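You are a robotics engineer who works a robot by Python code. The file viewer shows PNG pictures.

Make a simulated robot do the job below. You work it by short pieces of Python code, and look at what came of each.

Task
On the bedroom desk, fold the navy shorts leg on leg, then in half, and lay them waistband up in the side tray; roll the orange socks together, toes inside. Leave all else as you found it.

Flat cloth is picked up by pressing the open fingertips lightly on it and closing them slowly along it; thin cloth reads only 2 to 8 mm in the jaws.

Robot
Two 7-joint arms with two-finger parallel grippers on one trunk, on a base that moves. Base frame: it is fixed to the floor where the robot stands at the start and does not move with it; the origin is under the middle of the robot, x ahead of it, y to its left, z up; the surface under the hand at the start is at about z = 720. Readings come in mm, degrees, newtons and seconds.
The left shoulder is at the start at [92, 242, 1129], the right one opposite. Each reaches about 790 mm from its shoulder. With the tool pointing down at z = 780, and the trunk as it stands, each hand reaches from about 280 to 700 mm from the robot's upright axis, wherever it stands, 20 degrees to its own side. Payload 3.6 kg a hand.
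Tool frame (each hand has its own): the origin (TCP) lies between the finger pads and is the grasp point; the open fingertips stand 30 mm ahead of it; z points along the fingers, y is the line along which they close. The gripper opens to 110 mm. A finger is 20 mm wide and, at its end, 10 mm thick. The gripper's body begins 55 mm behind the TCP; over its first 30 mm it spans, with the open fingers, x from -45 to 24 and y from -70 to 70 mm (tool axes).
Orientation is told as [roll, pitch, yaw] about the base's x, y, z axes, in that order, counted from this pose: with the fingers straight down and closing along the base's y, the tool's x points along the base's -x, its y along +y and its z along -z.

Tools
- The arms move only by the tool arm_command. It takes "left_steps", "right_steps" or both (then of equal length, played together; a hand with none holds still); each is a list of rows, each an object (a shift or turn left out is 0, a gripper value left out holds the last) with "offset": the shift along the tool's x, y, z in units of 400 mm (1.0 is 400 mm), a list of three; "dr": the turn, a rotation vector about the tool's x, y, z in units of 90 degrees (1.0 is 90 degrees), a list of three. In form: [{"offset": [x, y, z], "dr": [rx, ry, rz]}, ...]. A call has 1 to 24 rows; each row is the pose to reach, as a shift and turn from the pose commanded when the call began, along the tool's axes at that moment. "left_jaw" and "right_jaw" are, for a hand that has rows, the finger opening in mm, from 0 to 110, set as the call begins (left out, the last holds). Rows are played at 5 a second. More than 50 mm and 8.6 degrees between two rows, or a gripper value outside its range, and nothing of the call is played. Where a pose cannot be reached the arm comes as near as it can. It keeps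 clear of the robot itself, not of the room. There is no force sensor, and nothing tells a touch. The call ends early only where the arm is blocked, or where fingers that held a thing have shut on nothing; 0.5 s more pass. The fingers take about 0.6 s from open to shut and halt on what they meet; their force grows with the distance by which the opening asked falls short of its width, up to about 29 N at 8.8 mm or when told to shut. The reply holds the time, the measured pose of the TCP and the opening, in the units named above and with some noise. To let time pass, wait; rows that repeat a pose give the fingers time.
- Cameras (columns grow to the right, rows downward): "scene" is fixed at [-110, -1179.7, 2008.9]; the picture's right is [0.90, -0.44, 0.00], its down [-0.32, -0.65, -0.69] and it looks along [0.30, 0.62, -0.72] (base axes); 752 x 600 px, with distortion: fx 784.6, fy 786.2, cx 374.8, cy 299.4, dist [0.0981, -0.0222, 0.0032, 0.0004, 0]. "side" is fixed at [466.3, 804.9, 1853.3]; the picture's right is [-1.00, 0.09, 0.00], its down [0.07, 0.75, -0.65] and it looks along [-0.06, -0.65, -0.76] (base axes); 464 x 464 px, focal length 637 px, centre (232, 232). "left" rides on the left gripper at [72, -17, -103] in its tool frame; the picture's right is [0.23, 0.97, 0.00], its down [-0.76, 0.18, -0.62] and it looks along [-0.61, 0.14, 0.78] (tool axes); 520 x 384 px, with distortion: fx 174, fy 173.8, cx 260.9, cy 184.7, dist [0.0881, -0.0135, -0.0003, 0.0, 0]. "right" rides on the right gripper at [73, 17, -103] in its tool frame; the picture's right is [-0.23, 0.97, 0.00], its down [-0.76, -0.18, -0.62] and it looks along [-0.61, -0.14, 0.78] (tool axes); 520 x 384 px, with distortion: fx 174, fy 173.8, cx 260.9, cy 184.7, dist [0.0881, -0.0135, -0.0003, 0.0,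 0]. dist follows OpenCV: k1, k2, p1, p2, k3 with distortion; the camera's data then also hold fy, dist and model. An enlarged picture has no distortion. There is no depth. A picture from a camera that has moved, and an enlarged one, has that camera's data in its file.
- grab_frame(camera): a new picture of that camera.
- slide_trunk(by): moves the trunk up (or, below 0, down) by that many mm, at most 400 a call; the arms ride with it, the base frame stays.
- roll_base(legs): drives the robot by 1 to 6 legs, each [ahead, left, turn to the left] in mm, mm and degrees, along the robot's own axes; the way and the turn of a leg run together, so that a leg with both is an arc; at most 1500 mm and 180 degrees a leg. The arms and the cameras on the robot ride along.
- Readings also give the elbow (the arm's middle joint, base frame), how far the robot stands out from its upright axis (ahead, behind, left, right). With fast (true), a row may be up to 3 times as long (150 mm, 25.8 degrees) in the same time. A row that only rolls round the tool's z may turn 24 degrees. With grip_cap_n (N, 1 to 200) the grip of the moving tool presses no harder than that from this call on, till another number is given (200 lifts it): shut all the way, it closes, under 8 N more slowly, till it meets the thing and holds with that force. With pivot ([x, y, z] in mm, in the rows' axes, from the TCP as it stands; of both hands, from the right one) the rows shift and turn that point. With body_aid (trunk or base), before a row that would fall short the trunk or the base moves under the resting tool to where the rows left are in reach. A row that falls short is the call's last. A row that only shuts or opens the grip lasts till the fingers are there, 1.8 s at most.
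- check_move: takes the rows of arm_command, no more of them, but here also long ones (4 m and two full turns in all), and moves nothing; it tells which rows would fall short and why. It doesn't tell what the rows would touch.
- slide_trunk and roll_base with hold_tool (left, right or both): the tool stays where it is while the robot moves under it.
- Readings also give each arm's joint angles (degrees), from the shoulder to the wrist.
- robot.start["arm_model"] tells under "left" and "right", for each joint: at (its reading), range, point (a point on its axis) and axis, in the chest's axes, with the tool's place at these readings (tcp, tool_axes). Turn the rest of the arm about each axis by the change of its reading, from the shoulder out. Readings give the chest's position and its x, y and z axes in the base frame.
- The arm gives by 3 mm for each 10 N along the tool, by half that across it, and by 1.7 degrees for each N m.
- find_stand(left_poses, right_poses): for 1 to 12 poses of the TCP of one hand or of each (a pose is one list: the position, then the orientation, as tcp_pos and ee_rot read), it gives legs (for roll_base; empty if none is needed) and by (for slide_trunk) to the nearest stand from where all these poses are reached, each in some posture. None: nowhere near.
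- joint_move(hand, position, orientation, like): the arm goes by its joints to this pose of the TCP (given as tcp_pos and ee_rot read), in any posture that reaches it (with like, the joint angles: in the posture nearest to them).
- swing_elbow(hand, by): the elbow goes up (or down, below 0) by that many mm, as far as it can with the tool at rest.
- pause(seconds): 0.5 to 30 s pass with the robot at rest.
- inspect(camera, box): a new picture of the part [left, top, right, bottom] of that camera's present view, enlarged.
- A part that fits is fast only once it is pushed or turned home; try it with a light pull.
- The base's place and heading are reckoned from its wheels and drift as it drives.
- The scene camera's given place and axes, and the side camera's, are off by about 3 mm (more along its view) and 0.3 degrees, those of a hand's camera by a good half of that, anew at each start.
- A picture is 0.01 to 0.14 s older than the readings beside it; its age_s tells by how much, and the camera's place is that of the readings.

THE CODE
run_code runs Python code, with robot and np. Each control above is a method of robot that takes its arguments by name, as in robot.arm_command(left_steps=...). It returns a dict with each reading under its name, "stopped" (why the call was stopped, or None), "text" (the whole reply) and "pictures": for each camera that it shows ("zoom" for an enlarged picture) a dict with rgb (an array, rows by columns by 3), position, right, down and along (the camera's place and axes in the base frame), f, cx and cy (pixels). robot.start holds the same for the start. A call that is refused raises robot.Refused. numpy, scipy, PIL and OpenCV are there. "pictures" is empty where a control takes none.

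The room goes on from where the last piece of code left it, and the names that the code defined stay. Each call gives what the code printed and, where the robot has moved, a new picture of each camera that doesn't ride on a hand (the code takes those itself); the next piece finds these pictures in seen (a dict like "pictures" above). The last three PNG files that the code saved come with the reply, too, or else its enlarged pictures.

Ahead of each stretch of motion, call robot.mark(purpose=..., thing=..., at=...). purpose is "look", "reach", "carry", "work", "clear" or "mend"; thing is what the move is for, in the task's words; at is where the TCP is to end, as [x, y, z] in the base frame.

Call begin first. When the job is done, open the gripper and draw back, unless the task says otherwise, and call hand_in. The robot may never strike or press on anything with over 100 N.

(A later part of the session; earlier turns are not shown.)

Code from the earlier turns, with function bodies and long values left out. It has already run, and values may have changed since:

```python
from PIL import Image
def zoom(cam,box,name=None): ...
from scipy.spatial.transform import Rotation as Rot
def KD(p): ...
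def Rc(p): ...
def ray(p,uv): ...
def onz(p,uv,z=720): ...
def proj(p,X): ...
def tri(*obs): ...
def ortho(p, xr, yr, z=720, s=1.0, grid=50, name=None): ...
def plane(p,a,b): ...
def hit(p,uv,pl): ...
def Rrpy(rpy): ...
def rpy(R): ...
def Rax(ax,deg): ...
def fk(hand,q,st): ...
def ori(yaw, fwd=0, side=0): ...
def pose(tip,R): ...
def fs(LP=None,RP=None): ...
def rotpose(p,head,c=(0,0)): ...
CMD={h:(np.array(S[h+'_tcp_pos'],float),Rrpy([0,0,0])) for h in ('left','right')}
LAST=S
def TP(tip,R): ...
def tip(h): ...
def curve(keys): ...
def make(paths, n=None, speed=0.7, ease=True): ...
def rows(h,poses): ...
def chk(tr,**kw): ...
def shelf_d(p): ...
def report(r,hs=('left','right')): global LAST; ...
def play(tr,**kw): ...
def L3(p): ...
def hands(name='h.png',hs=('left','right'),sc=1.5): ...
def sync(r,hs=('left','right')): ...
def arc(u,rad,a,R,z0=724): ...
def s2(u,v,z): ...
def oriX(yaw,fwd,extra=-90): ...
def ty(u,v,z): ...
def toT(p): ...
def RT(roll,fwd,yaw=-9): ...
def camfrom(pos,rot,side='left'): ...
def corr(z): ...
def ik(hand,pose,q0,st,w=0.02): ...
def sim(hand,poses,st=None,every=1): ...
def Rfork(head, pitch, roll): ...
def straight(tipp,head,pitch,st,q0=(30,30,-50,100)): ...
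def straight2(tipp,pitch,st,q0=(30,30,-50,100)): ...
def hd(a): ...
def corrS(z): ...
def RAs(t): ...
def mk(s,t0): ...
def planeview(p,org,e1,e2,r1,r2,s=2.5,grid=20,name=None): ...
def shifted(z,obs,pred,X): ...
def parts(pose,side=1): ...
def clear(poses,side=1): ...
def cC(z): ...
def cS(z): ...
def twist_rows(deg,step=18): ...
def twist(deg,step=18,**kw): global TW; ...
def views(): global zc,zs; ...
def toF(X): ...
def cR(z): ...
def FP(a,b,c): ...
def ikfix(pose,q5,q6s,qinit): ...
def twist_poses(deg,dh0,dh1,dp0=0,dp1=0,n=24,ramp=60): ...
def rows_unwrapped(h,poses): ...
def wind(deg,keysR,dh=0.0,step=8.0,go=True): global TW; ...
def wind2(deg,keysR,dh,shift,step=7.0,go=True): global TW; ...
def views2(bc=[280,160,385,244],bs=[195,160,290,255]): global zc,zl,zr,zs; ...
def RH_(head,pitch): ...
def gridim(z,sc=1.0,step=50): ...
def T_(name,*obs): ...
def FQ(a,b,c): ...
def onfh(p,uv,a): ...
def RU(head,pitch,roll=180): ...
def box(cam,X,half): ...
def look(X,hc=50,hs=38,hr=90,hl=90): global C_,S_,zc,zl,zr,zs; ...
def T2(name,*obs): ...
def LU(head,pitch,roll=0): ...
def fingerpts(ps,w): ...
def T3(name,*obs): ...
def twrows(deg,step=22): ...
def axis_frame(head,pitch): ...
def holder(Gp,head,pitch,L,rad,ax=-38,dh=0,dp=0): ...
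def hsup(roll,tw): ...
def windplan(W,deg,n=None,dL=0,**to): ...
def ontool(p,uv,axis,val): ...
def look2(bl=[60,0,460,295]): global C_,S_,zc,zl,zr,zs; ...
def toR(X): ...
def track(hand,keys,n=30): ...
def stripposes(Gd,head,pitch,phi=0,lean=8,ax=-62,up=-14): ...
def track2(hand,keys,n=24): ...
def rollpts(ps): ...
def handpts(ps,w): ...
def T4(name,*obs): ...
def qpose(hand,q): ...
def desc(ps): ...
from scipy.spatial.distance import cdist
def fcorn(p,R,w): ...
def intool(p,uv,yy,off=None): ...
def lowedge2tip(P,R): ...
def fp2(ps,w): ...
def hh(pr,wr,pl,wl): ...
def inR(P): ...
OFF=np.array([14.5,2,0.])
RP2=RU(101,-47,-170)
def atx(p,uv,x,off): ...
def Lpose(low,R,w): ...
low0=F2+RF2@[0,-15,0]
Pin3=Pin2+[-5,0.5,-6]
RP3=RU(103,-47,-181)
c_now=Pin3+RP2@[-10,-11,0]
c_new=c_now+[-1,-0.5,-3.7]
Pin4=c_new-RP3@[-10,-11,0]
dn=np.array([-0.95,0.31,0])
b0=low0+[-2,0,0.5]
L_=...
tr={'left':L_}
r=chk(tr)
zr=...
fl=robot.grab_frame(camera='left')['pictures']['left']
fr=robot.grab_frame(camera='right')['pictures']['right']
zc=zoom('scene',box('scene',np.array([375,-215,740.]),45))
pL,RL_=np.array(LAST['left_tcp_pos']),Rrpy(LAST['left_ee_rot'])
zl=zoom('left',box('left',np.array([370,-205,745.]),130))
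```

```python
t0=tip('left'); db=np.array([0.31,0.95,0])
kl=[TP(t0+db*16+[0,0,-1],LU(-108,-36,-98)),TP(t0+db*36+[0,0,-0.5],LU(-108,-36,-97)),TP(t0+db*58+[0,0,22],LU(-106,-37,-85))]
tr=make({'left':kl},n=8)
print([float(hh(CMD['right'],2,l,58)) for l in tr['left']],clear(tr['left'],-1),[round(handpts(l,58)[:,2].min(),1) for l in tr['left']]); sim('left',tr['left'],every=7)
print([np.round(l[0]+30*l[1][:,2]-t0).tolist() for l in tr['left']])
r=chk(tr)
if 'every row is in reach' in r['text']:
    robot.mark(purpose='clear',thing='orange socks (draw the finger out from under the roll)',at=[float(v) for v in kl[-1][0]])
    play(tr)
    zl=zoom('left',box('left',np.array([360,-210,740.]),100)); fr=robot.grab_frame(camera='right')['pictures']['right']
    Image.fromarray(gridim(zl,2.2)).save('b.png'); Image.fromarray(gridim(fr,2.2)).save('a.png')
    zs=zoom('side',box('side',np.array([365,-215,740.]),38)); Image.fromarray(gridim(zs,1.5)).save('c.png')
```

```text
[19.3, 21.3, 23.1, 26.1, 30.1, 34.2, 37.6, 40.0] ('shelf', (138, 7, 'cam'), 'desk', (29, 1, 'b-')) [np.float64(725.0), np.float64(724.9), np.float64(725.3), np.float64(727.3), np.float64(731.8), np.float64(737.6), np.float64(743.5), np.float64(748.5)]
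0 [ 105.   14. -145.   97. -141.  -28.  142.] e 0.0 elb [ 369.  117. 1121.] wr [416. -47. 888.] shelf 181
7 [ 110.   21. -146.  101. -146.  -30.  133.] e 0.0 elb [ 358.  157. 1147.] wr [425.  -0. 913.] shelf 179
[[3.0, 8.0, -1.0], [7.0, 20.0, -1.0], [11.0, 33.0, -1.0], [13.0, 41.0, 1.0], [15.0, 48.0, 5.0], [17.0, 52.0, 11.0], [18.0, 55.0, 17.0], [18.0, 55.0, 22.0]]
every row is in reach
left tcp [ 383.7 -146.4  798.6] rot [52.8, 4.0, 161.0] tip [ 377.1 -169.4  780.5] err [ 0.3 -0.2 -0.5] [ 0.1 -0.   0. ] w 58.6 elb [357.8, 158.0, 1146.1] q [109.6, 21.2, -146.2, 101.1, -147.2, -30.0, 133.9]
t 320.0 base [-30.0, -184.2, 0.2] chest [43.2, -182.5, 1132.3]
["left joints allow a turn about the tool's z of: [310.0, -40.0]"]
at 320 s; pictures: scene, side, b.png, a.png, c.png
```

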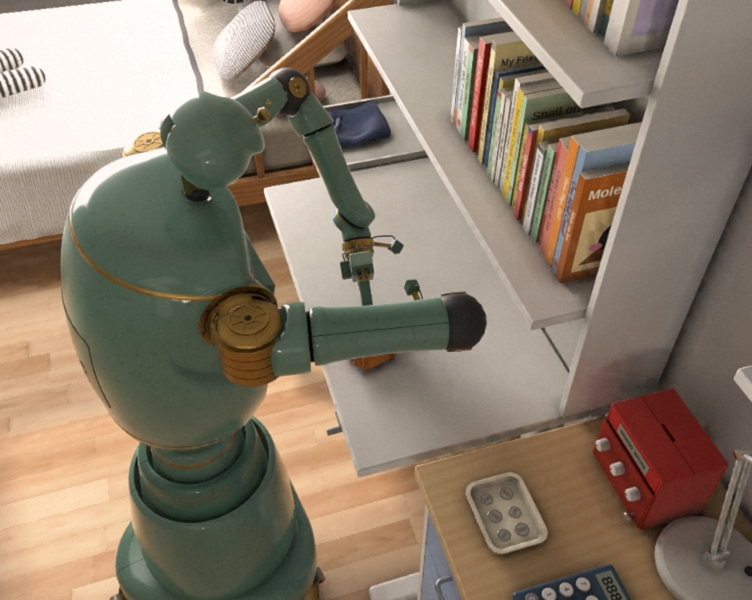

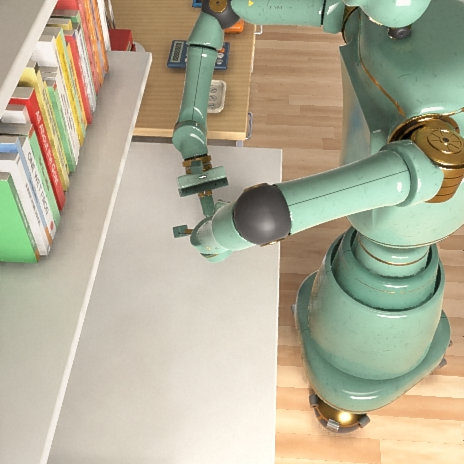

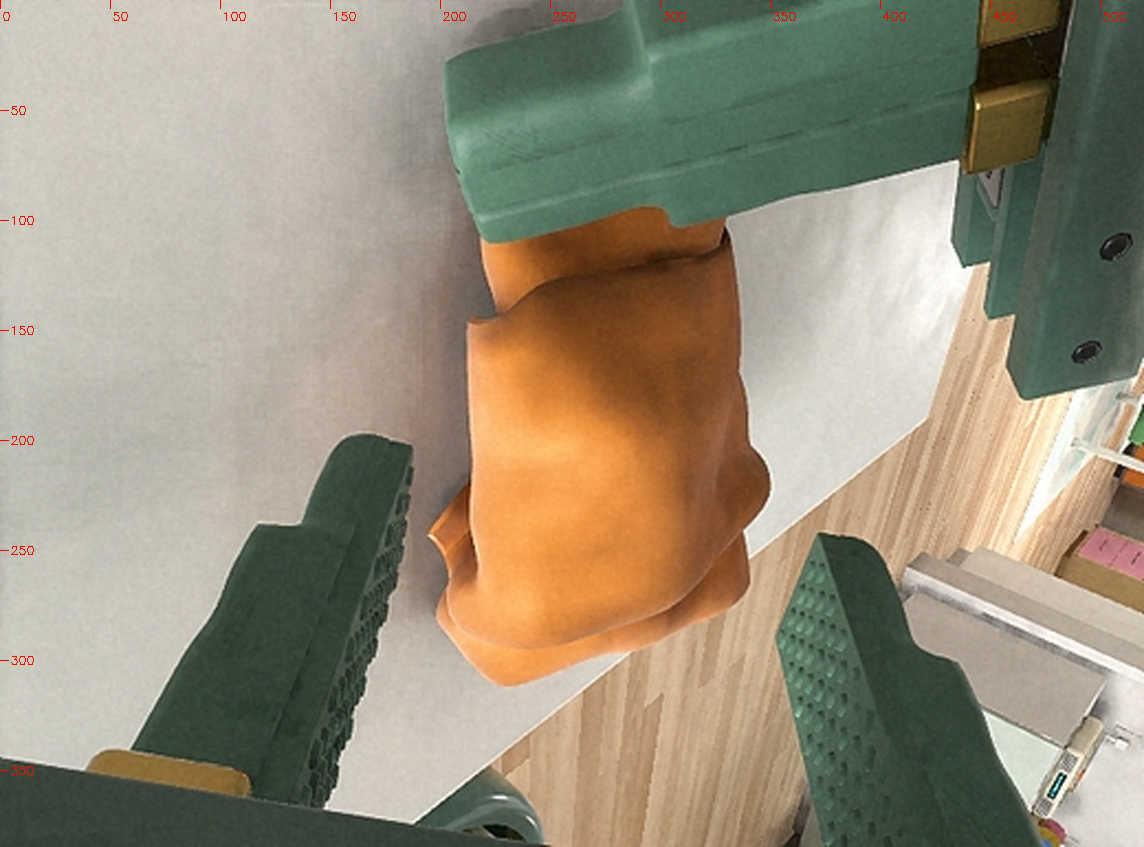

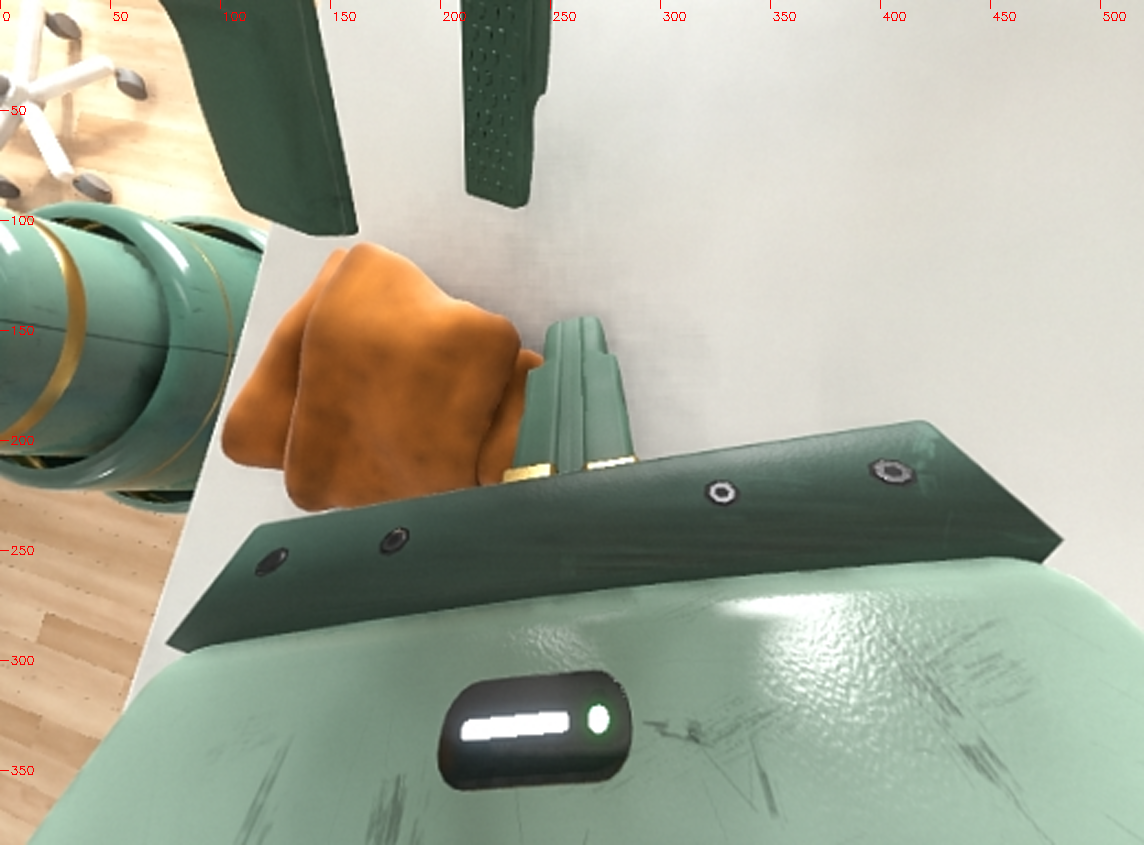

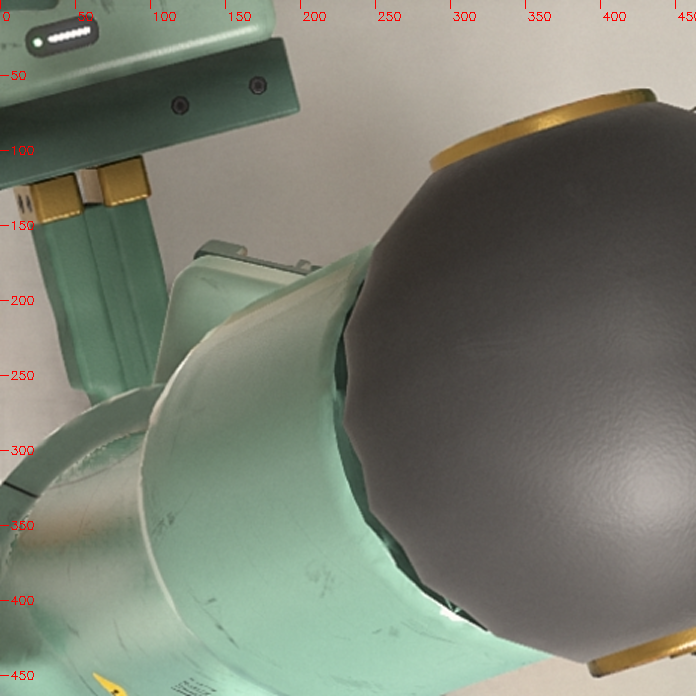

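```python
t0=tip('right')
kr=[TP(t0+[6,0,10],RU(102,-47,-181)),TP(t0+[8,-18,42],RU(98,-47,-180)),TP(t0+[4,-52,74],RU(92,-47,-180))]
tr=make({'right':kr},n=7)
print([float(hh(p,w,CMD['left'],58)) for p,w in zip(tr['right'],(12,18,24,30,36,40,40))],clear(tr['right'],1)); sim('right',tr['right'],every=3)
r=chk(tr)
if 'every row is in reach' in r['text']:
    robot.mark(purpose='clear',thing='orange socks',at=[float(v) for v in kr[-1][0]])
    play(tr,right_jaw=36)
    zl=zoom('left',box('left',np.array([355,-215,740.]),90)); zr=zoom('right',box('right',np.array([370,-215,740.]),85))
    Image.fromarray(gridim(zl,2.2)).save('b.png'); Image.fromarray(gridim(zr,2.2)).save('a.png')
    zc=zoom('scene',box('scene',np.array([365,-215,740.]),45)); Image.fromarray(gridim(zc,1.3)).save('c.png')
```

```text
[37.5, 38.5, 37.0, 34.1, 35.6, 40.6, 47.1] ('shelf', (54, 4, 'wrist'), 'desk', (46, 0, 'box'))
0 [ 103.   19. -139.   89.  -12.   26. -114.] e 0.0 elb [ 365. -507. 1116.] wr [ 463. -340.  902.] shelf 88
3 [ 111.   24. -141.   98.  -10.   22. -109.] e 0.0 elb [ 355. -535. 1154.] wr [ 453. -365.  941.] shelf 95
6 [ 117.   30. -144.  106.   -8.   18. -106.] e 0.0 elb [ 338. -565. 1180.] wr [ 435. -395.  967.] shelf 107
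every row is in reach
right tcp [ 430.8 -265.   828.2] rot [0.3, 43.2, -87.8] tip [ 430.2 -244.5  806.3] err [-0.2  0.6  0.2] [ 0.2 -0.2 -0. ] w 35.8 elb [338.0, -567.9, 1177.9] q [116.8, 30.7, -143.8, 106.7, -9.9, 17.7, -104.7]
t 321.8 base [-30.0, -184.2, 0.2] chest [43.1, -182.7, 1132.2]
["right joints allow a turn about the tool's z of: [290.0, -110.0]"]
at 322 s; pictures: scene, side, b.png, a.png, c.png
```

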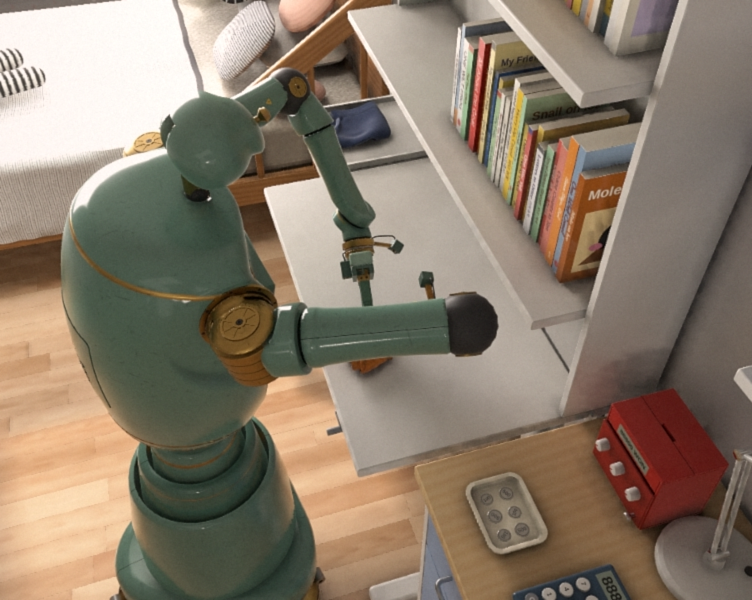

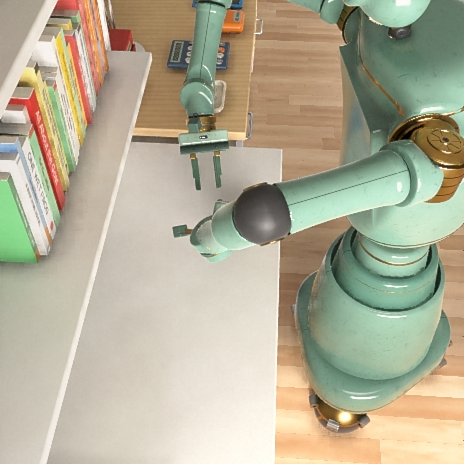

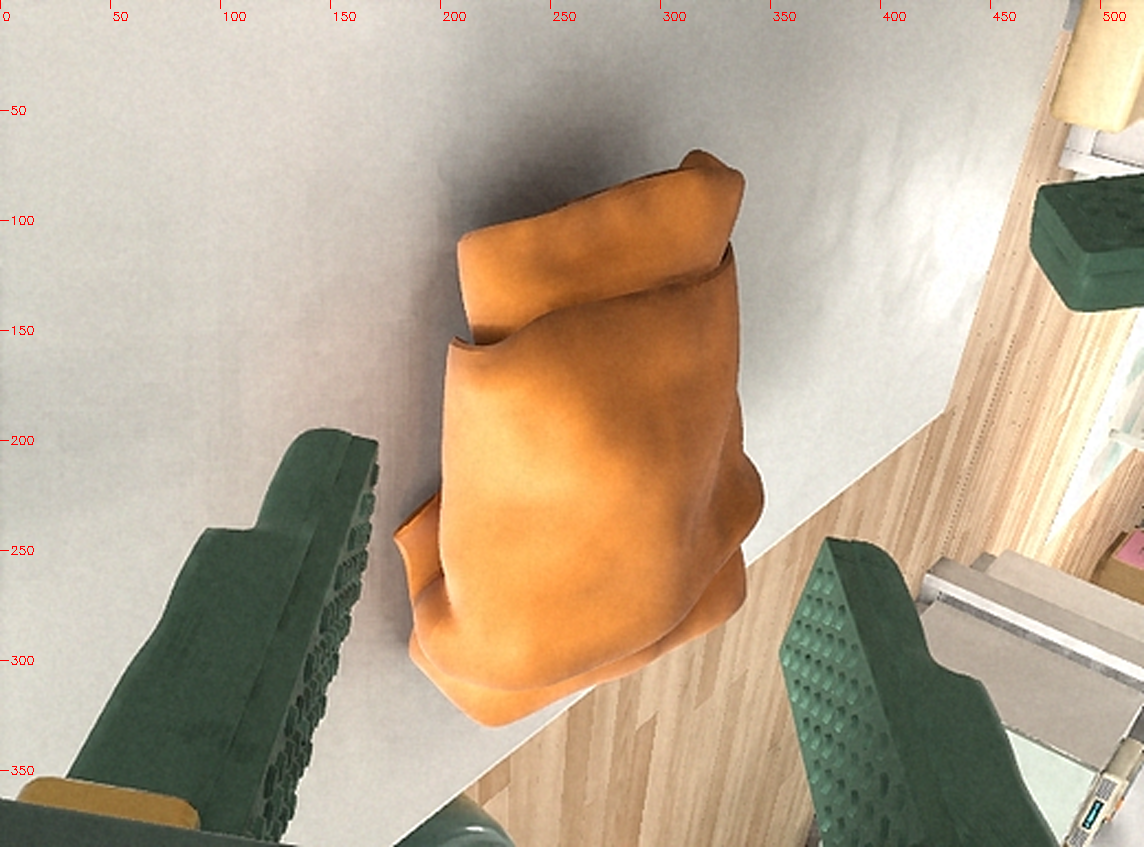

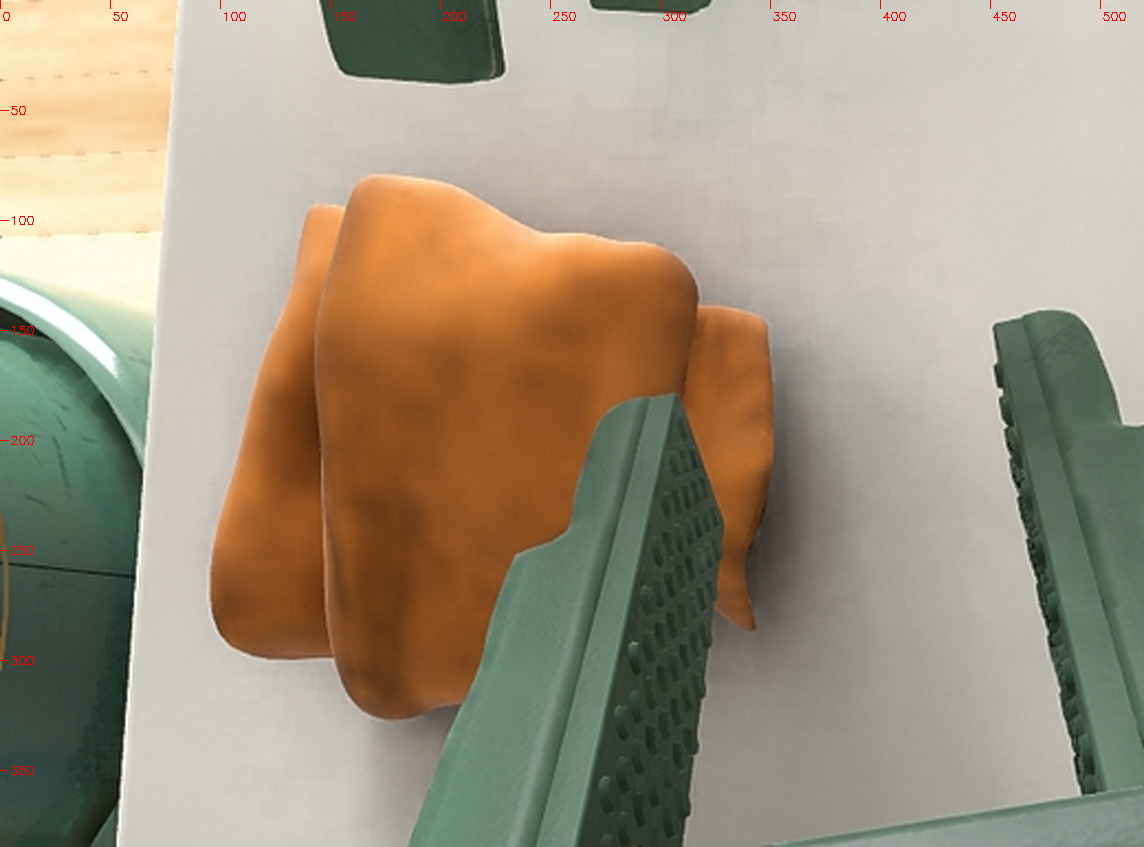

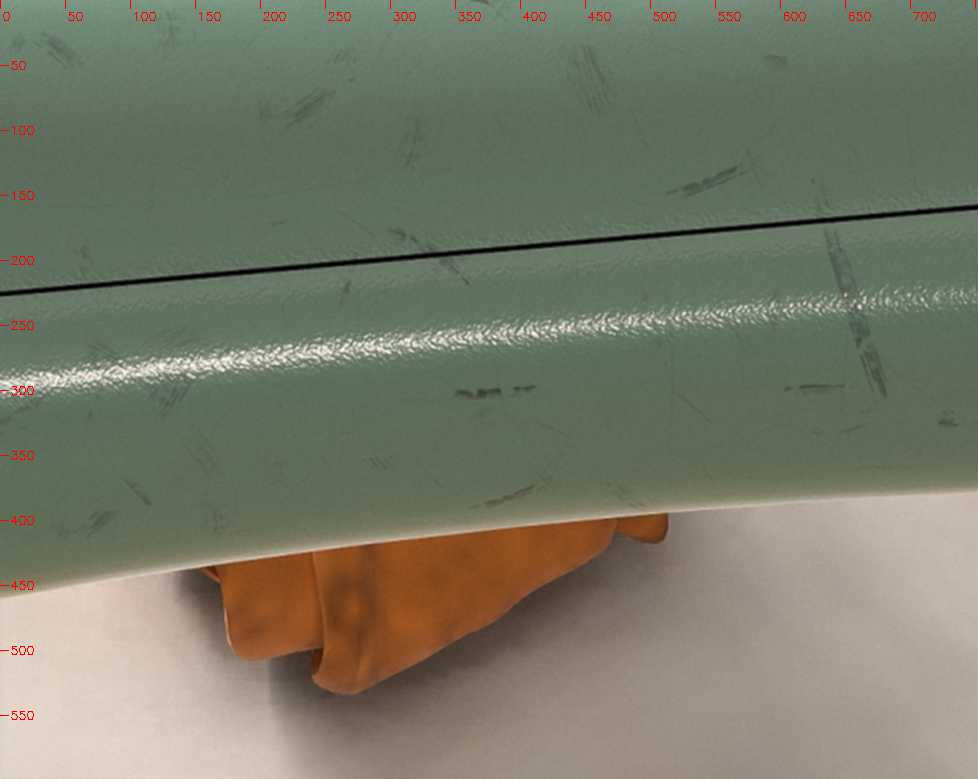

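```python
C_=cC(zc)
zl2=dict(zl); zl2['position']=np.array(zl['position'])+OFF
for nm,a,b in [('t1 +y corner',(347,145),(212,107)),('horn',(342,286),(317,69)),('leg +y base',(316,135),(207,157)),('leg -y heel side',(175,326),(346,225)),('heel -y',(100,285),(338,272)),('heel +y',(143,94),(222,329)),('leg +y heel side',(165,80),(225,310))]:
    print(nm,tri((zr,a),(zl2,b)))
print('cuff corner',[onz(zl2,(179,243),z).round().tolist() for z in (721,726,732)],[onz(zl2,(200,222),z).round().tolist() for z in (721,726,732)])
print('side wall',[onz(zl2,(202,190),z).round().tolist() for z in (721,726,732)],[onz(zl2,(203,160),z).round().tolist() for z in (721,726,732)])
zl=zoom('left',box('left',np.array([350,-195,735.]),55)); Image.fromarray(gridim(zl,2.2)).save('b.png')
ortho(zr,(270,450),(-300,-130),z=745,s=5,grid=20,name='a.png');
```

```text
t1 +y corner (array([ 408.4, -199.6,  732. ]), [0.8, 0.8])
horn (array([ 399.4, -258.9,  734.6]), [0.6, 0.6])
leg +y base (array([ 395. , -192.7,  733.5]), [2.0, 2.0])
leg -y heel side (array([ 329.9, -264.4,  751.8]), [5.0, 5.0])
heel -y (array([ 309.7, -247.2,  760.4]), [0.7, 0.7])
heel +y (array([ 331.3, -170.6,  751.8]), [0.4, 0.4])
leg +y heel side (array([ 344.8, -170. ,  756. ]), [1.5, 1.5])
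cuff corner [[354.0, -182.0, 721.0], [359.0, -178.0, 726.0], [366.0, -174.0, 732.0]] [[356.0, -195.0, 721.0], [361.0, -191.0, 726.0], [368.0, -186.0, 732.0]]
side wall [[370.0, -199.0, 721.0], [375.0, -195.0, 726.0], [380.0, -189.0, 732.0]] [[382.0, -202.0, 721.0], [386.0, -198.0, 726.0], [391.0, -192.0, 732.0]]
at 322 s; pictures: b.png, a.png
```

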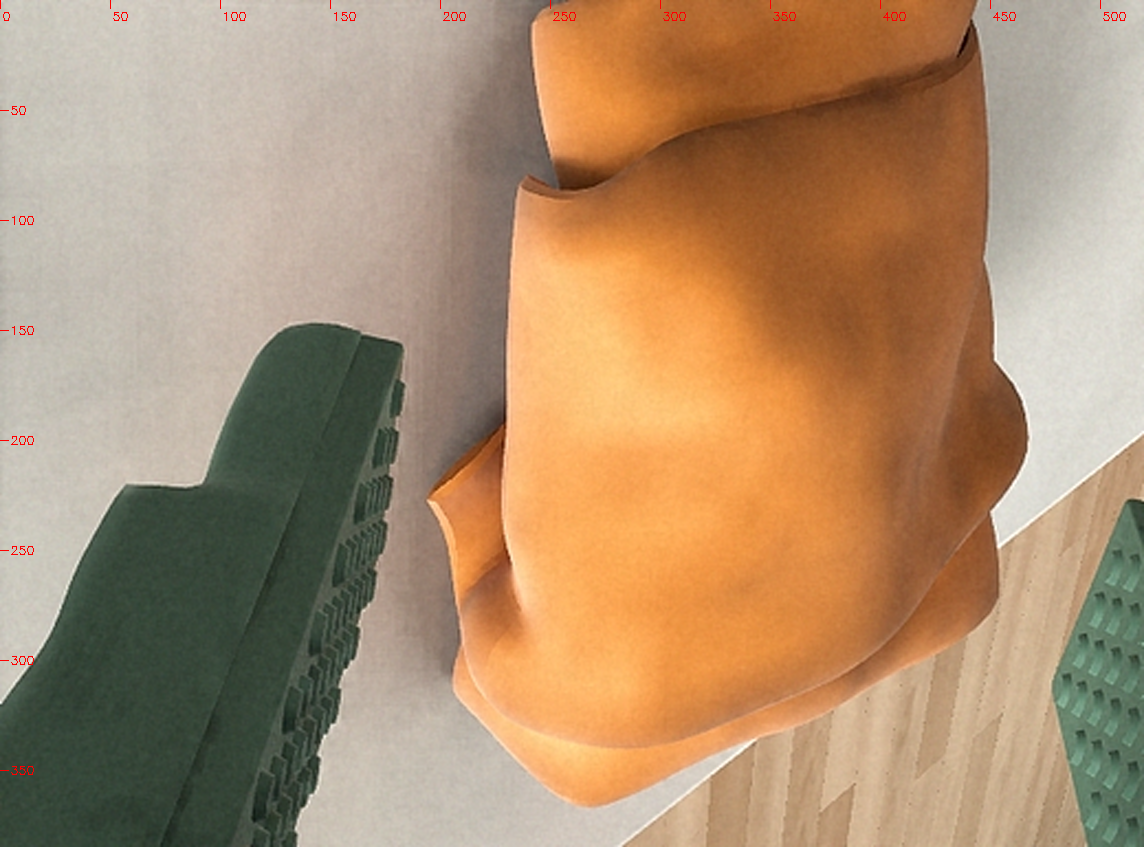

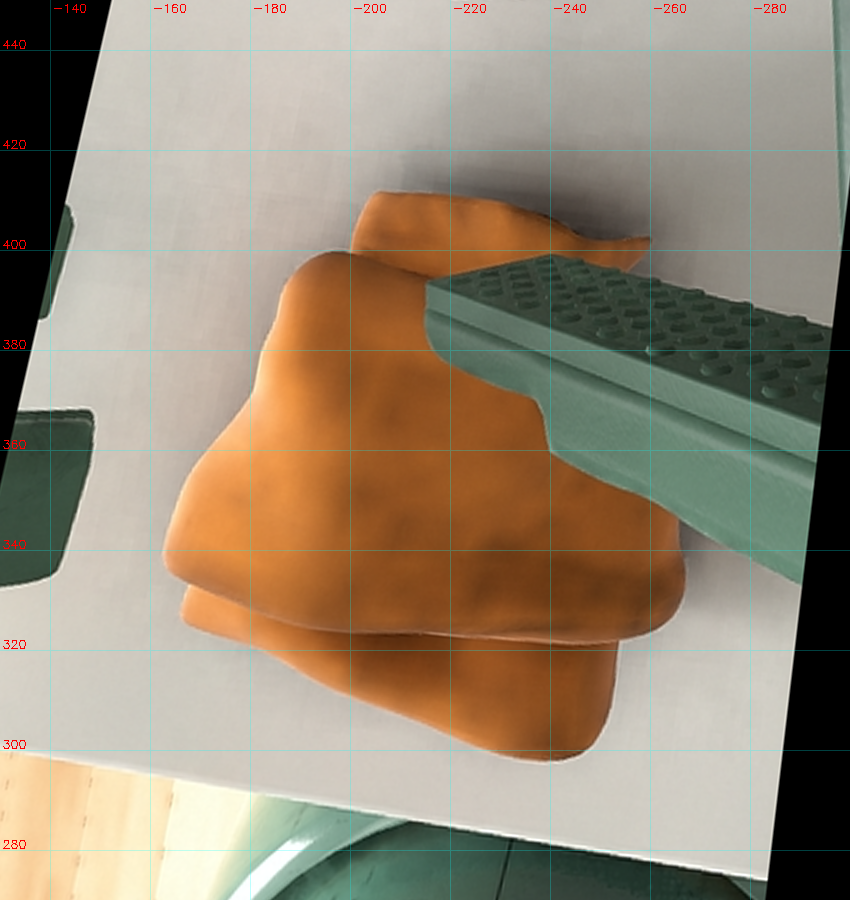

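```python
for T,R in (([455,-215,772],LU(-104,-35,-92)),([465,-215,772],LU(-100,-34,-92))):
    P=TP(T,R); cam=P[0]+P[1]@[72,-17,-103]; d=np.array([392,-225,732.])-cam
    print(cam.round(),'az',np.degrees(np.arctan2(-d[1],-d[0])).round(),'el',np.degrees(np.arcsin(-d[2]/np.linalg.norm(d))).round(),'tool',(P[1].T@(np.array([392,-225,732.])-P[0])).round(),handpts(P,84)[:,2].min().round(),clear([P],-1)); sim('left',[P])
t0=tip('left')
kl=[TP([425,-178,782],LU(-104,-36,-89)),TP([460,-215,772],LU(-102,-34,-92))]
kr=[TP([415,-295,825],RU(85,-47,-180)),TP([395,-335,840],RU(76,-48,-180))]
tr=make({'left':kl,'right':kr},n=8)
print([float(hh(p,70,l,84)) for p,l in zip(tr['right'],tr['left'])],clear(tr['left'],-1),clear(tr['right'],1)); sim('left',tr['left'],every=7); sim('right',tr['right'],every=7)
pk=np.array([[x,y,z] for x,y0,y1,z in ((300,-260,-170,762),(330,-265,-168,765),(360,-260,-178,760),(385,-255,-190,752),(398,-260,-198,745)) for y in np.linspace(y0,y1,8)],float)
print([round(cdist(np.vstack([fp2(l,84),handpts(l,84)]),pk).min()) for l in tr['left']])
r=chk(tr)
```

```text
[ 553. -116.  832.] az 34.0 el 27.0 tool [-58. -20.  73.] 728.0 ('shelf', (83, 0, 'wrist'), 'desk', (41, 0, 'b-'))
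0 [ 104.   10. -145.   78. -142.  -44.  152.] e 0.0 elb [ 371.  100. 1117.] wr [499. -40. 898.] shelf 100
[ 556. -108.  830.] az 35.0 el 26.0 tool [-69. -23.  71.] 728.0 ('shelf', (87, 0, 'wrist'), 'desk', (39, 0, 'b-'))
0 [ 103.   12. -143.   78. -140.  -41.  151.] e 0.0 elb [ 370.  107. 1113.] wr [497. -35. 895.] shelf 103
[48.1, 60.4, 74.6, 82.2, 90.8, 97.6, 102.1, 104.6] ('shelf', (86, 7, 'wrist'), 'desk', (39, 7, 'b-')) ('shelf', (61, 0, 'wrist'), 'desk', (114, 0, 'box'))
0 [ 110.   21. -146.   99. -146.  -32.  136.] e 0.0 elb [ 359.  155. 1146.] wr [433.  -0. 913.] shelf 171
7 [ 103.   11. -144.   78. -140.  -43.  151.] e 0.0 elb [ 371.  104. 1114.] wr [498. -37. 895.] shelf 102
0 [ 118.   32. -145.  108.  -10.   17. -104.] e 0.0 elb [ 332. -575. 1182.] wr [ 430. -404.  970.] shelf 111
7 [ 126.   56. -147.  126.  -76.   15.  -39.] e 0.0 elb [ 244. -675. 1182.] wr [ 359. -478. 1003.] shelf 170
[45, 47, 49, 52, 52, 52, 54, 57]
every row is in reach
at 322 s; pictures: scene, side
```

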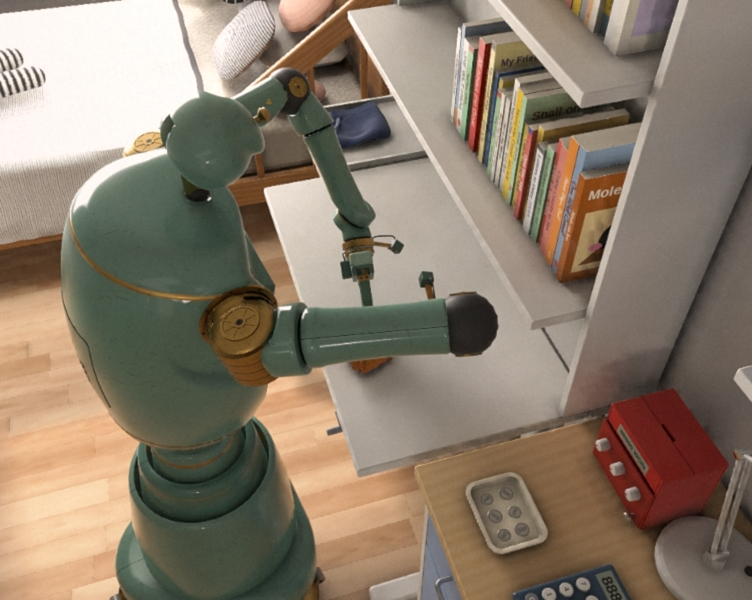

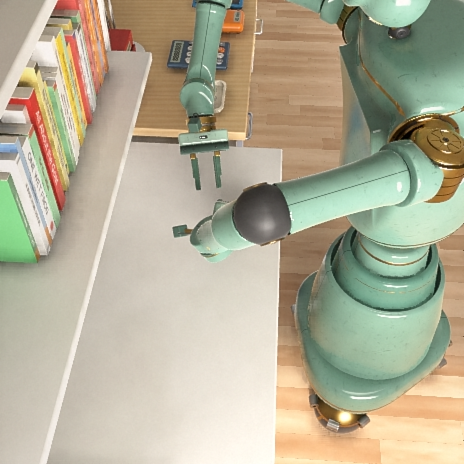

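```python
kr=[TP([422,-278,818],RU(90,-47,-180)),TP([416,-305,828],RU(89,-46,-180))]
kl=[TP([425,-178,782],LU(-104,-36,-89)),TP([460,-215,773],LU(-102,-34,-92))]
tr=make({'left':kl,'right':kr},n=7)
print([float(hh(p,70,l,84)) for p,l in zip(tr['right'],tr['left'])],clear(tr['left'],-1),clear(tr['right'],1)); sim('right',tr['right'],every=6)
r=chk(tr)
if 'every row is in reach' in r['text']:
    robot.mark(purpose='look',thing='orange socks (are the toes inside?)',at=[float(v) for v in kl[-1][0]])
    play(tr,left_jaw=84,right_jaw=70)
    zl=zoom('left',box('left',np.array([372,-220,735.]),48)); zr=zoom('right',box('right',np.array([362,-218,740.]),65))
    Image.fromarray(gridim(zl,2.4)).save('b.png'); Image.fromarray(gridim(zr,2.2)).save('a.png')
    zc=zoom('scene',box('scene',np.array([365,-215,740.]),45)); Image.fromarray(gridim(zc,1.3)).save('c.png')
```

```text
[47.3, 59.3, 64.3, 64.7, 63.9, 61.5, 60.1] ('shelf', (85, 6, 'wrist'), 'desk', (40, 6, 'b-')) ('shelf', (59, 0, 'wrist'), 'desk', (114, 0, 'box'))
0 [ 118.   32. -145.  107.  -10.   18. -105.] e 0.0 elb [ 334. -574. 1182.] wr [ 432. -403.  970.] shelf 109
6 [ 122.   44. -147.  113.  -21.   21. -100.] e 0.0 elb [ 294. -627. 1189.] wr [ 413. -458.  986.] shelf 120
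every row is in reach
left tcp [ 465.5 -191.4  789.8] rot [55.8, -1.6, 169.0] tip [ 460.3 -215.7  772.9] err [ 0.3 -0.7  0. ] [ 0.2 -0.1 -0.1] w 84.5 elb [371.1, 103.9, 1115.0] q [103.8, 11.2, -143.9, 78.2, -140.7, -42.6, 151.3]
right tcp [ 416.3 -324.9  849.9] rot [0.4, 43.8, -90.3] tip [ 416.6 -304.1  828.2] err [0.7 0.9 0.3] [-0.2 -0.3  0.4] w 70.1 elb [296.2, -625.0, 1191.9] q [123.1, 43.0, -147.9, 113.6, -19.3, 20.8, -101.6]
t 323.7 base [-30.0, -184.2, 0.2] chest [43.9, -182.7, 1131.1]
["left joints allow a turn about the tool's z of: [330.0, -20.0]", "right joints allow a turn about the tool's z of: [270.0, -100.0]"]
at 324 s; pictures: scene, side, b.png, a.png, c.png
```

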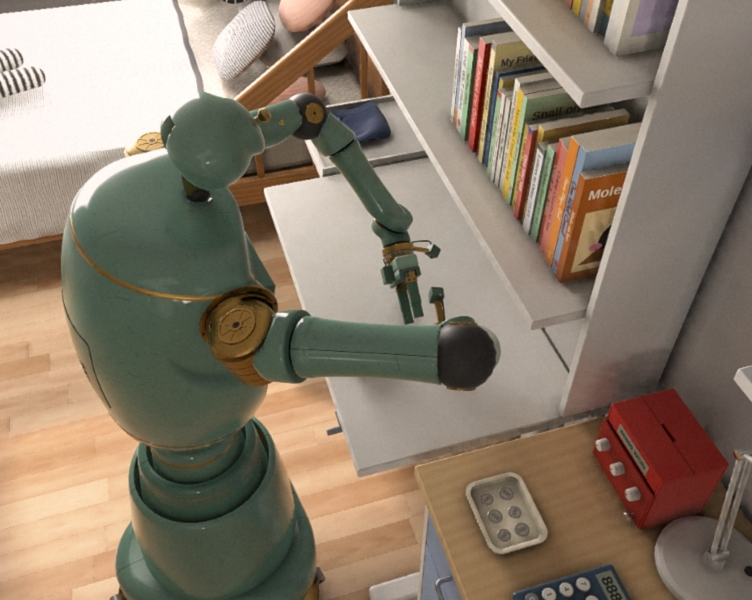

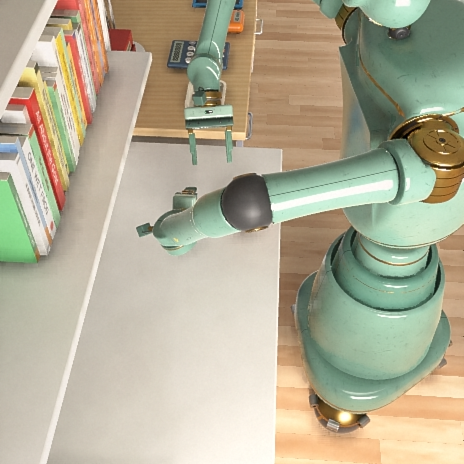

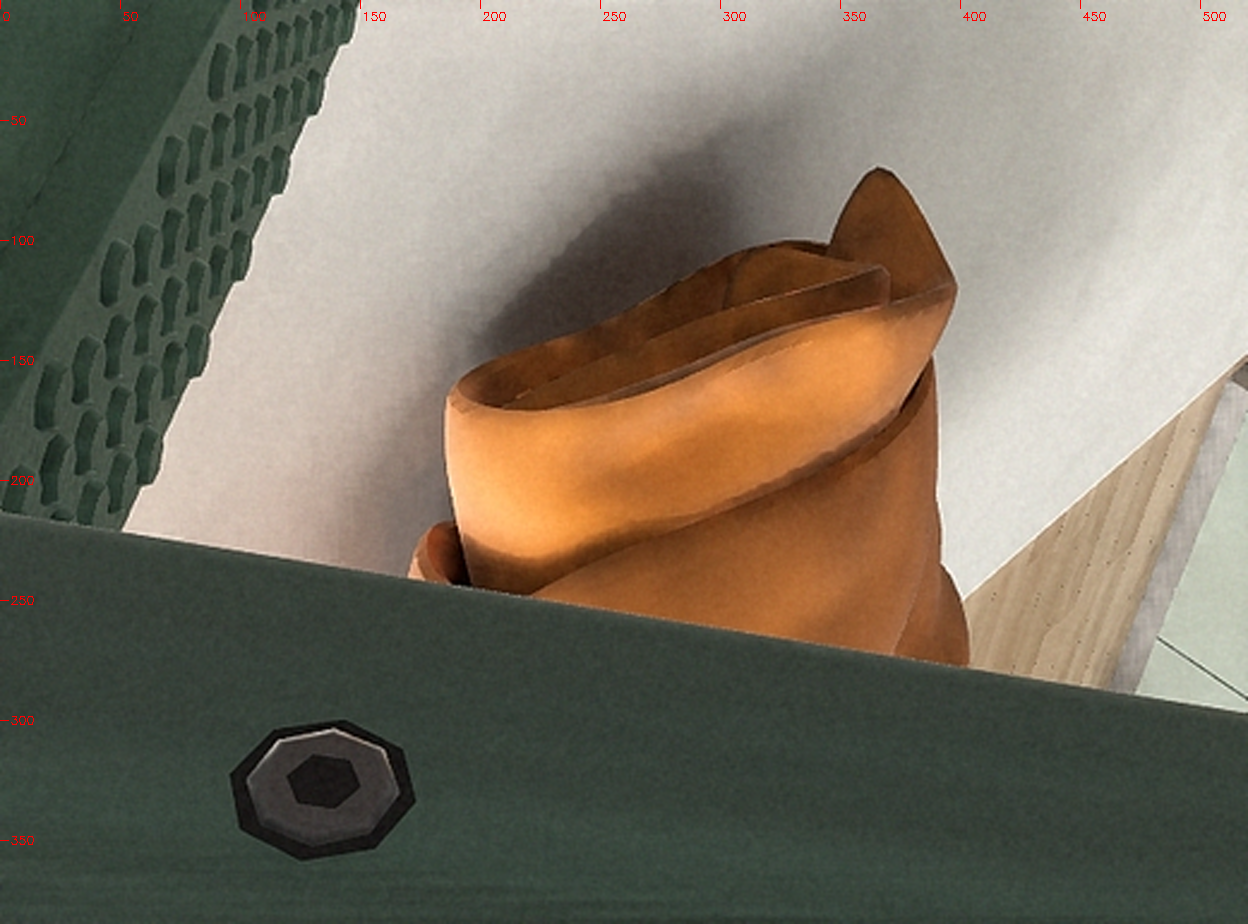

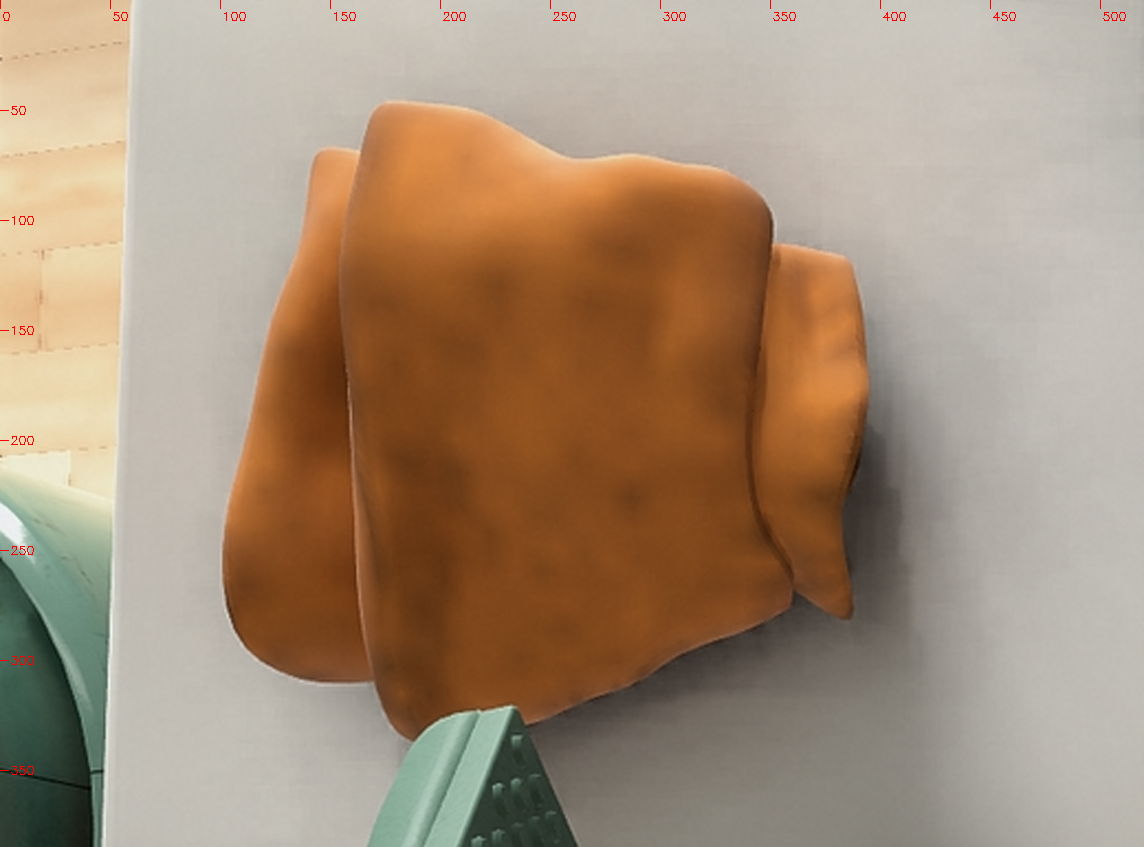

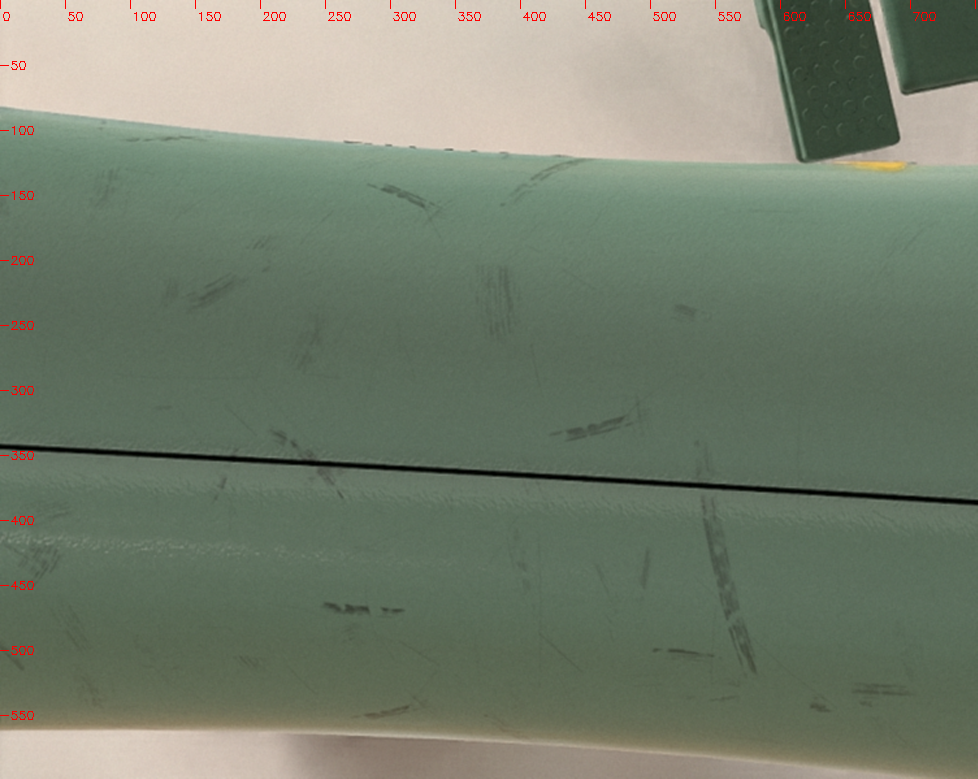

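```python
zl2=dict(zl); zl2['position']=np.array(zl['position'])+OFF
for nm,a,b in [('t1 +y corner',(386,118),(188,168)),('B crease',(387,279),(398,120)),('B horn',(387,279),(367,70)),('t1 top mid',(394,180),(280,160)),('leg -y base',(360,272),(389,150))]:
    print(nm,tri((zr,a),(zl2,b)))
print([ (j['range']) for j in robot.start['arm_model']['right']['joints']] if 'joints' in robot.start['arm_model']['right'] else robot.start['arm_model']['right'])
def Rx(a): return Rax(np.array([1.,0,0]),a)
for pitch in (-60,-72,-85):
    for roll in (-180,0):
        Rg=RU(-5,pitch,roll); T=np.array([366+ (12 if pitch>-80 else 2),-217,725.])
        ks=[TP(T+[10,-25,85],Rot.from_matrix(np.array([CMD['right'][1]])).as_matrix()[0]@Rot.from_rotvec(0.75*Rot.from_matrix(CMD['right'][1].T@Rg).as_rotvec()).as_matrix()),TP(T+[0,0,45],Rg),TP(T,Rg)]
        ps=make({'right':ks},n=20)['right']
        Rt=Rx(35)@Rg; ps2=[TP(T+[15,0,25],Rx(s*35)@Rg) for s in (0.2,0.4,0.6,0.8,1)]
        print('pitch',pitch,'roll',roll,'rot',np.degrees(Rot.from_matrix(CMD['right'][1].T@Rg).magnitude()).round(),'f tilt',Rt[:,2].round(2)); sim('right',ps+ps2,every=6)
```

```text
t1 +y corner (array([ 411.1, -199.1,  731.9]), [0.3, 0.3])
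B crease (array([ 398.7, -258.4,  746.3]), [5.5, 5.5])
B horn (array([ 401.1, -258.3,  734.5]), [0.2, 0.2])
t1 top mid (array([ 407.2, -221.8,  738.6]), [4.6, 4.6])
leg -y base (array([ 390.6, -254.5,  747.3]), [5.1, 5.1])
{'at': [95.51, 59.17, -77.61, 112.55, 130.99, -121.3, 94.8], 'range': [[-66.0, 170.0], [-23.0, 147.0], [-147.0, 147.0], [2.0, 144.0], [-164.0, 164.0], [-164.0, 164.0], [-172.0, 172.0]], 'point': [[19.3, -173.6, 0.2], [19.3, -241.6, 0.2], [67.0, -322.0, 4.8], [202.2, -495.0, 24.2], [276.3, -439.5, 52.2], [385.2, -284.5, 101.8], [396.6, -285.0, 48.0]], 'axis': [[0.0, -1.0, 0.0001], [0.0967, -0.0001, -0.9953], [0.5101, -0.8587, 0.0496], [-0.2778, -0.1099, 0.9543], [0.5562, 0.7916, 0.2531], [0.9479, 0.0654, -0.3117], [0.2065, -0.0084, -0.9784]], 'slides': [False, False, False, False, False, False, False], 'tcp': [424.5, -286.1, -84.1], 'tool_axes': [[-0.9784, 0.0032, -0.2066], [0.0049, 1.0, -0.0075], [0.2065, -0.0084, -0.9784]]}
pitch -60 roll -180 rot 95.0 f tilt [ 0.5   0.46 -0.73]
0 [ 123.   44. -147.  116.  -25.   17.  -92.] e 0.0 elb [ 293. -629. 1189.] wr [ 405. -454.  987.] shelf 129
6 [  98.   54. -116.  131. -147.   41.   32.] e 0.0 elb [ 270. -659. 1101.] wr [ 333. -398.  993.] shelf 208
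12 [ 122.   11. -140.  134. -164.   66.  110.] e 9.2 elb [ 362. -463. 1215.] wr [ 284. -285. 1001.] shelf 274
18 [ 114.  -10. -141.  119. -152.   75.  131.] e 0.0 elb [ 366. -352. 1169.] wr [ 268. -207.  937.] shelf 302
24 [  52.   43.  -78.  122. -164.   60.   77.] e 35.7 elb [ 231. -615.  943.] wr [ 322. -341.  919.] shelf 228
pitch -60 roll 0 rot 109.0 f tilt [ 0.5   0.46 -0.73]
0 [ 123.   42. -147.  114.  -27.   20.  -96.] e 0.0 elb [ 298. -622. 1193.] wr [ 413. -450.  991.] shelf 121
6 [ 129.   26. -147.  120.  -84.   20.  -52.] e 0.0 elb [ 330. -548. 1237.] wr [ 394. -366. 1021.] shelf 153
12 [ 132.    2. -144.  125. -128.   40.  -31.] e 0.0 elb [ 344. -415. 1267.] wr [ 330. -263. 1022.] shelf 233
18 [ 122.  -20. -147.  120. -146.   63.  -35.] e 0.0 elb [ 343. -303. 1203.] wr [ 268. -207.  940.] shelf 302
24 [  52.   43.  -78.  122. -164.   60. -103.] e 35.7 elb [ 231. -615.  942.] wr [ 322. -341.  919.] shelf 228
pitch -72 roll -180 rot 97.0 f tilt [ 0.31  0.52 -0.79]
0 [ 123.   44. -147.  115.  -25.   17.  -91.] e 0.0 elb [ 294. -628. 1189.] wr [ 406. -453.  988.] shelf 128
6 [ 108.   49. -125.  129. -138.   37.   34.] e 0.0 elb [ 288. -643. 1134.] wr [ 347. -392. 1001.] shelf 196
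12 [ 101.   30. -115.  131. -156.   79.   72.] e 0.0 elb [ 347. -557. 1110.] wr [ 309. -288. 1011.] shelf 250
18 [  92.   14. -115.  116. -157.   94.   89.] e 0.0 elb [ 366. -475. 1061.] wr [ 310. -211.  956.] shelf 260
24 [  75.   41. -103.  122. -161.   52.   97.] e 0.0 elb [ 289. -607. 1008.] wr [ 325. -332.  925.] shelf 226
pitch -72 roll 0 rot 102.0 f tilt [ 0.31  0.52 -0.79]
0 [ 123.   42. -147.  114.  -26.   21.  -97.] e 0.0 elb [ 298. -622. 1192.] wr [ 414. -451.  990.] shelf 120
6 [ 128.   27. -147.  117.  -63.   22.  -75.] e 0.0 elb [ 330. -552. 1232.] wr [ 409. -374. 1018.] shelf 137
12 [ 134.    3. -147.  120. -102.   27.  -51.] e 0.0 elb [ 341. -421. 1274.] wr [ 363. -272. 1027.] shelf 198
18 [ 124.  -15. -147.  116. -129.   44.  -45.] e 0.0 elb [ 348. -328. 1220.] wr [ 310. -211.  958.] shelf 260
24 [  85.   38. -115.  122. -164.   47.  -71.] e 0.0 elb [ 312. -596. 1043.] wr [ 325. -332.  925.] shelf 226
pitch -85 roll -180 rot 100.0 f tilt [ 0.09  0.57 -0.82]
0 [ 123.   44. -147.  115.  -26.   18.  -90.] e 0.0 elb [ 294. -627. 1190.] wr [ 406. -452.  989.] shelf 127
6 [ 114.   45. -130.  128. -127.   34.   31.] e 0.0 elb [ 300. -628. 1158.] wr [ 356. -386. 1008.] shelf 187
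12 [ 108.   28. -119.  127. -136.   68.   70.] e 0.0 elb [ 352. -546. 1147.] wr [ 335. -285. 1022.] shelf 224
18 [  99.   14. -118.  111. -131.   78.   87.] e 0.0 elb [ 372. -473. 1098.] wr [ 349. -215.  967.] shelf 221
24 [  85.   40. -110.  116. -129.   40.   81.] e 0.0 elb [ 308. -602. 1043.] wr [ 364. -341.  930.] shelf 186
pitch -85 roll 0 rot 97.0 f tilt [ 0.09  0.57 -0.82]
0 [ 123.   43. -147.  114.  -25.   22.  -98.] e 0.0 elb [ 298. -622. 1192.] wr [ 415. -452.  989.] shelf 119
6 [ 127.   28. -147.  114.  -47.   25.  -92.] e 0.0 elb [ 330. -557. 1226.] wr [ 419. -382. 1014.] shelf 126
12 [ 132.    6. -147.  116.  -70.   27.  -85.] e 0.0 elb [ 345. -439. 1266.] wr [ 389. -281. 1027.] shelf 171
18 [ 124.  -10. -147.  111. -100.   33.  -70.] e 0.0 elb [ 354. -351. 1222.] wr [ 349. -215.  966.] shelf 221
24 [ 106.   28. -137.  116. -140.   19.  -61.] e 0.0 elb [ 350. -553. 1128.] wr [ 364. -341.  930.] shelf 186
at 324 s; pictures: none, as the robot has not moved
```

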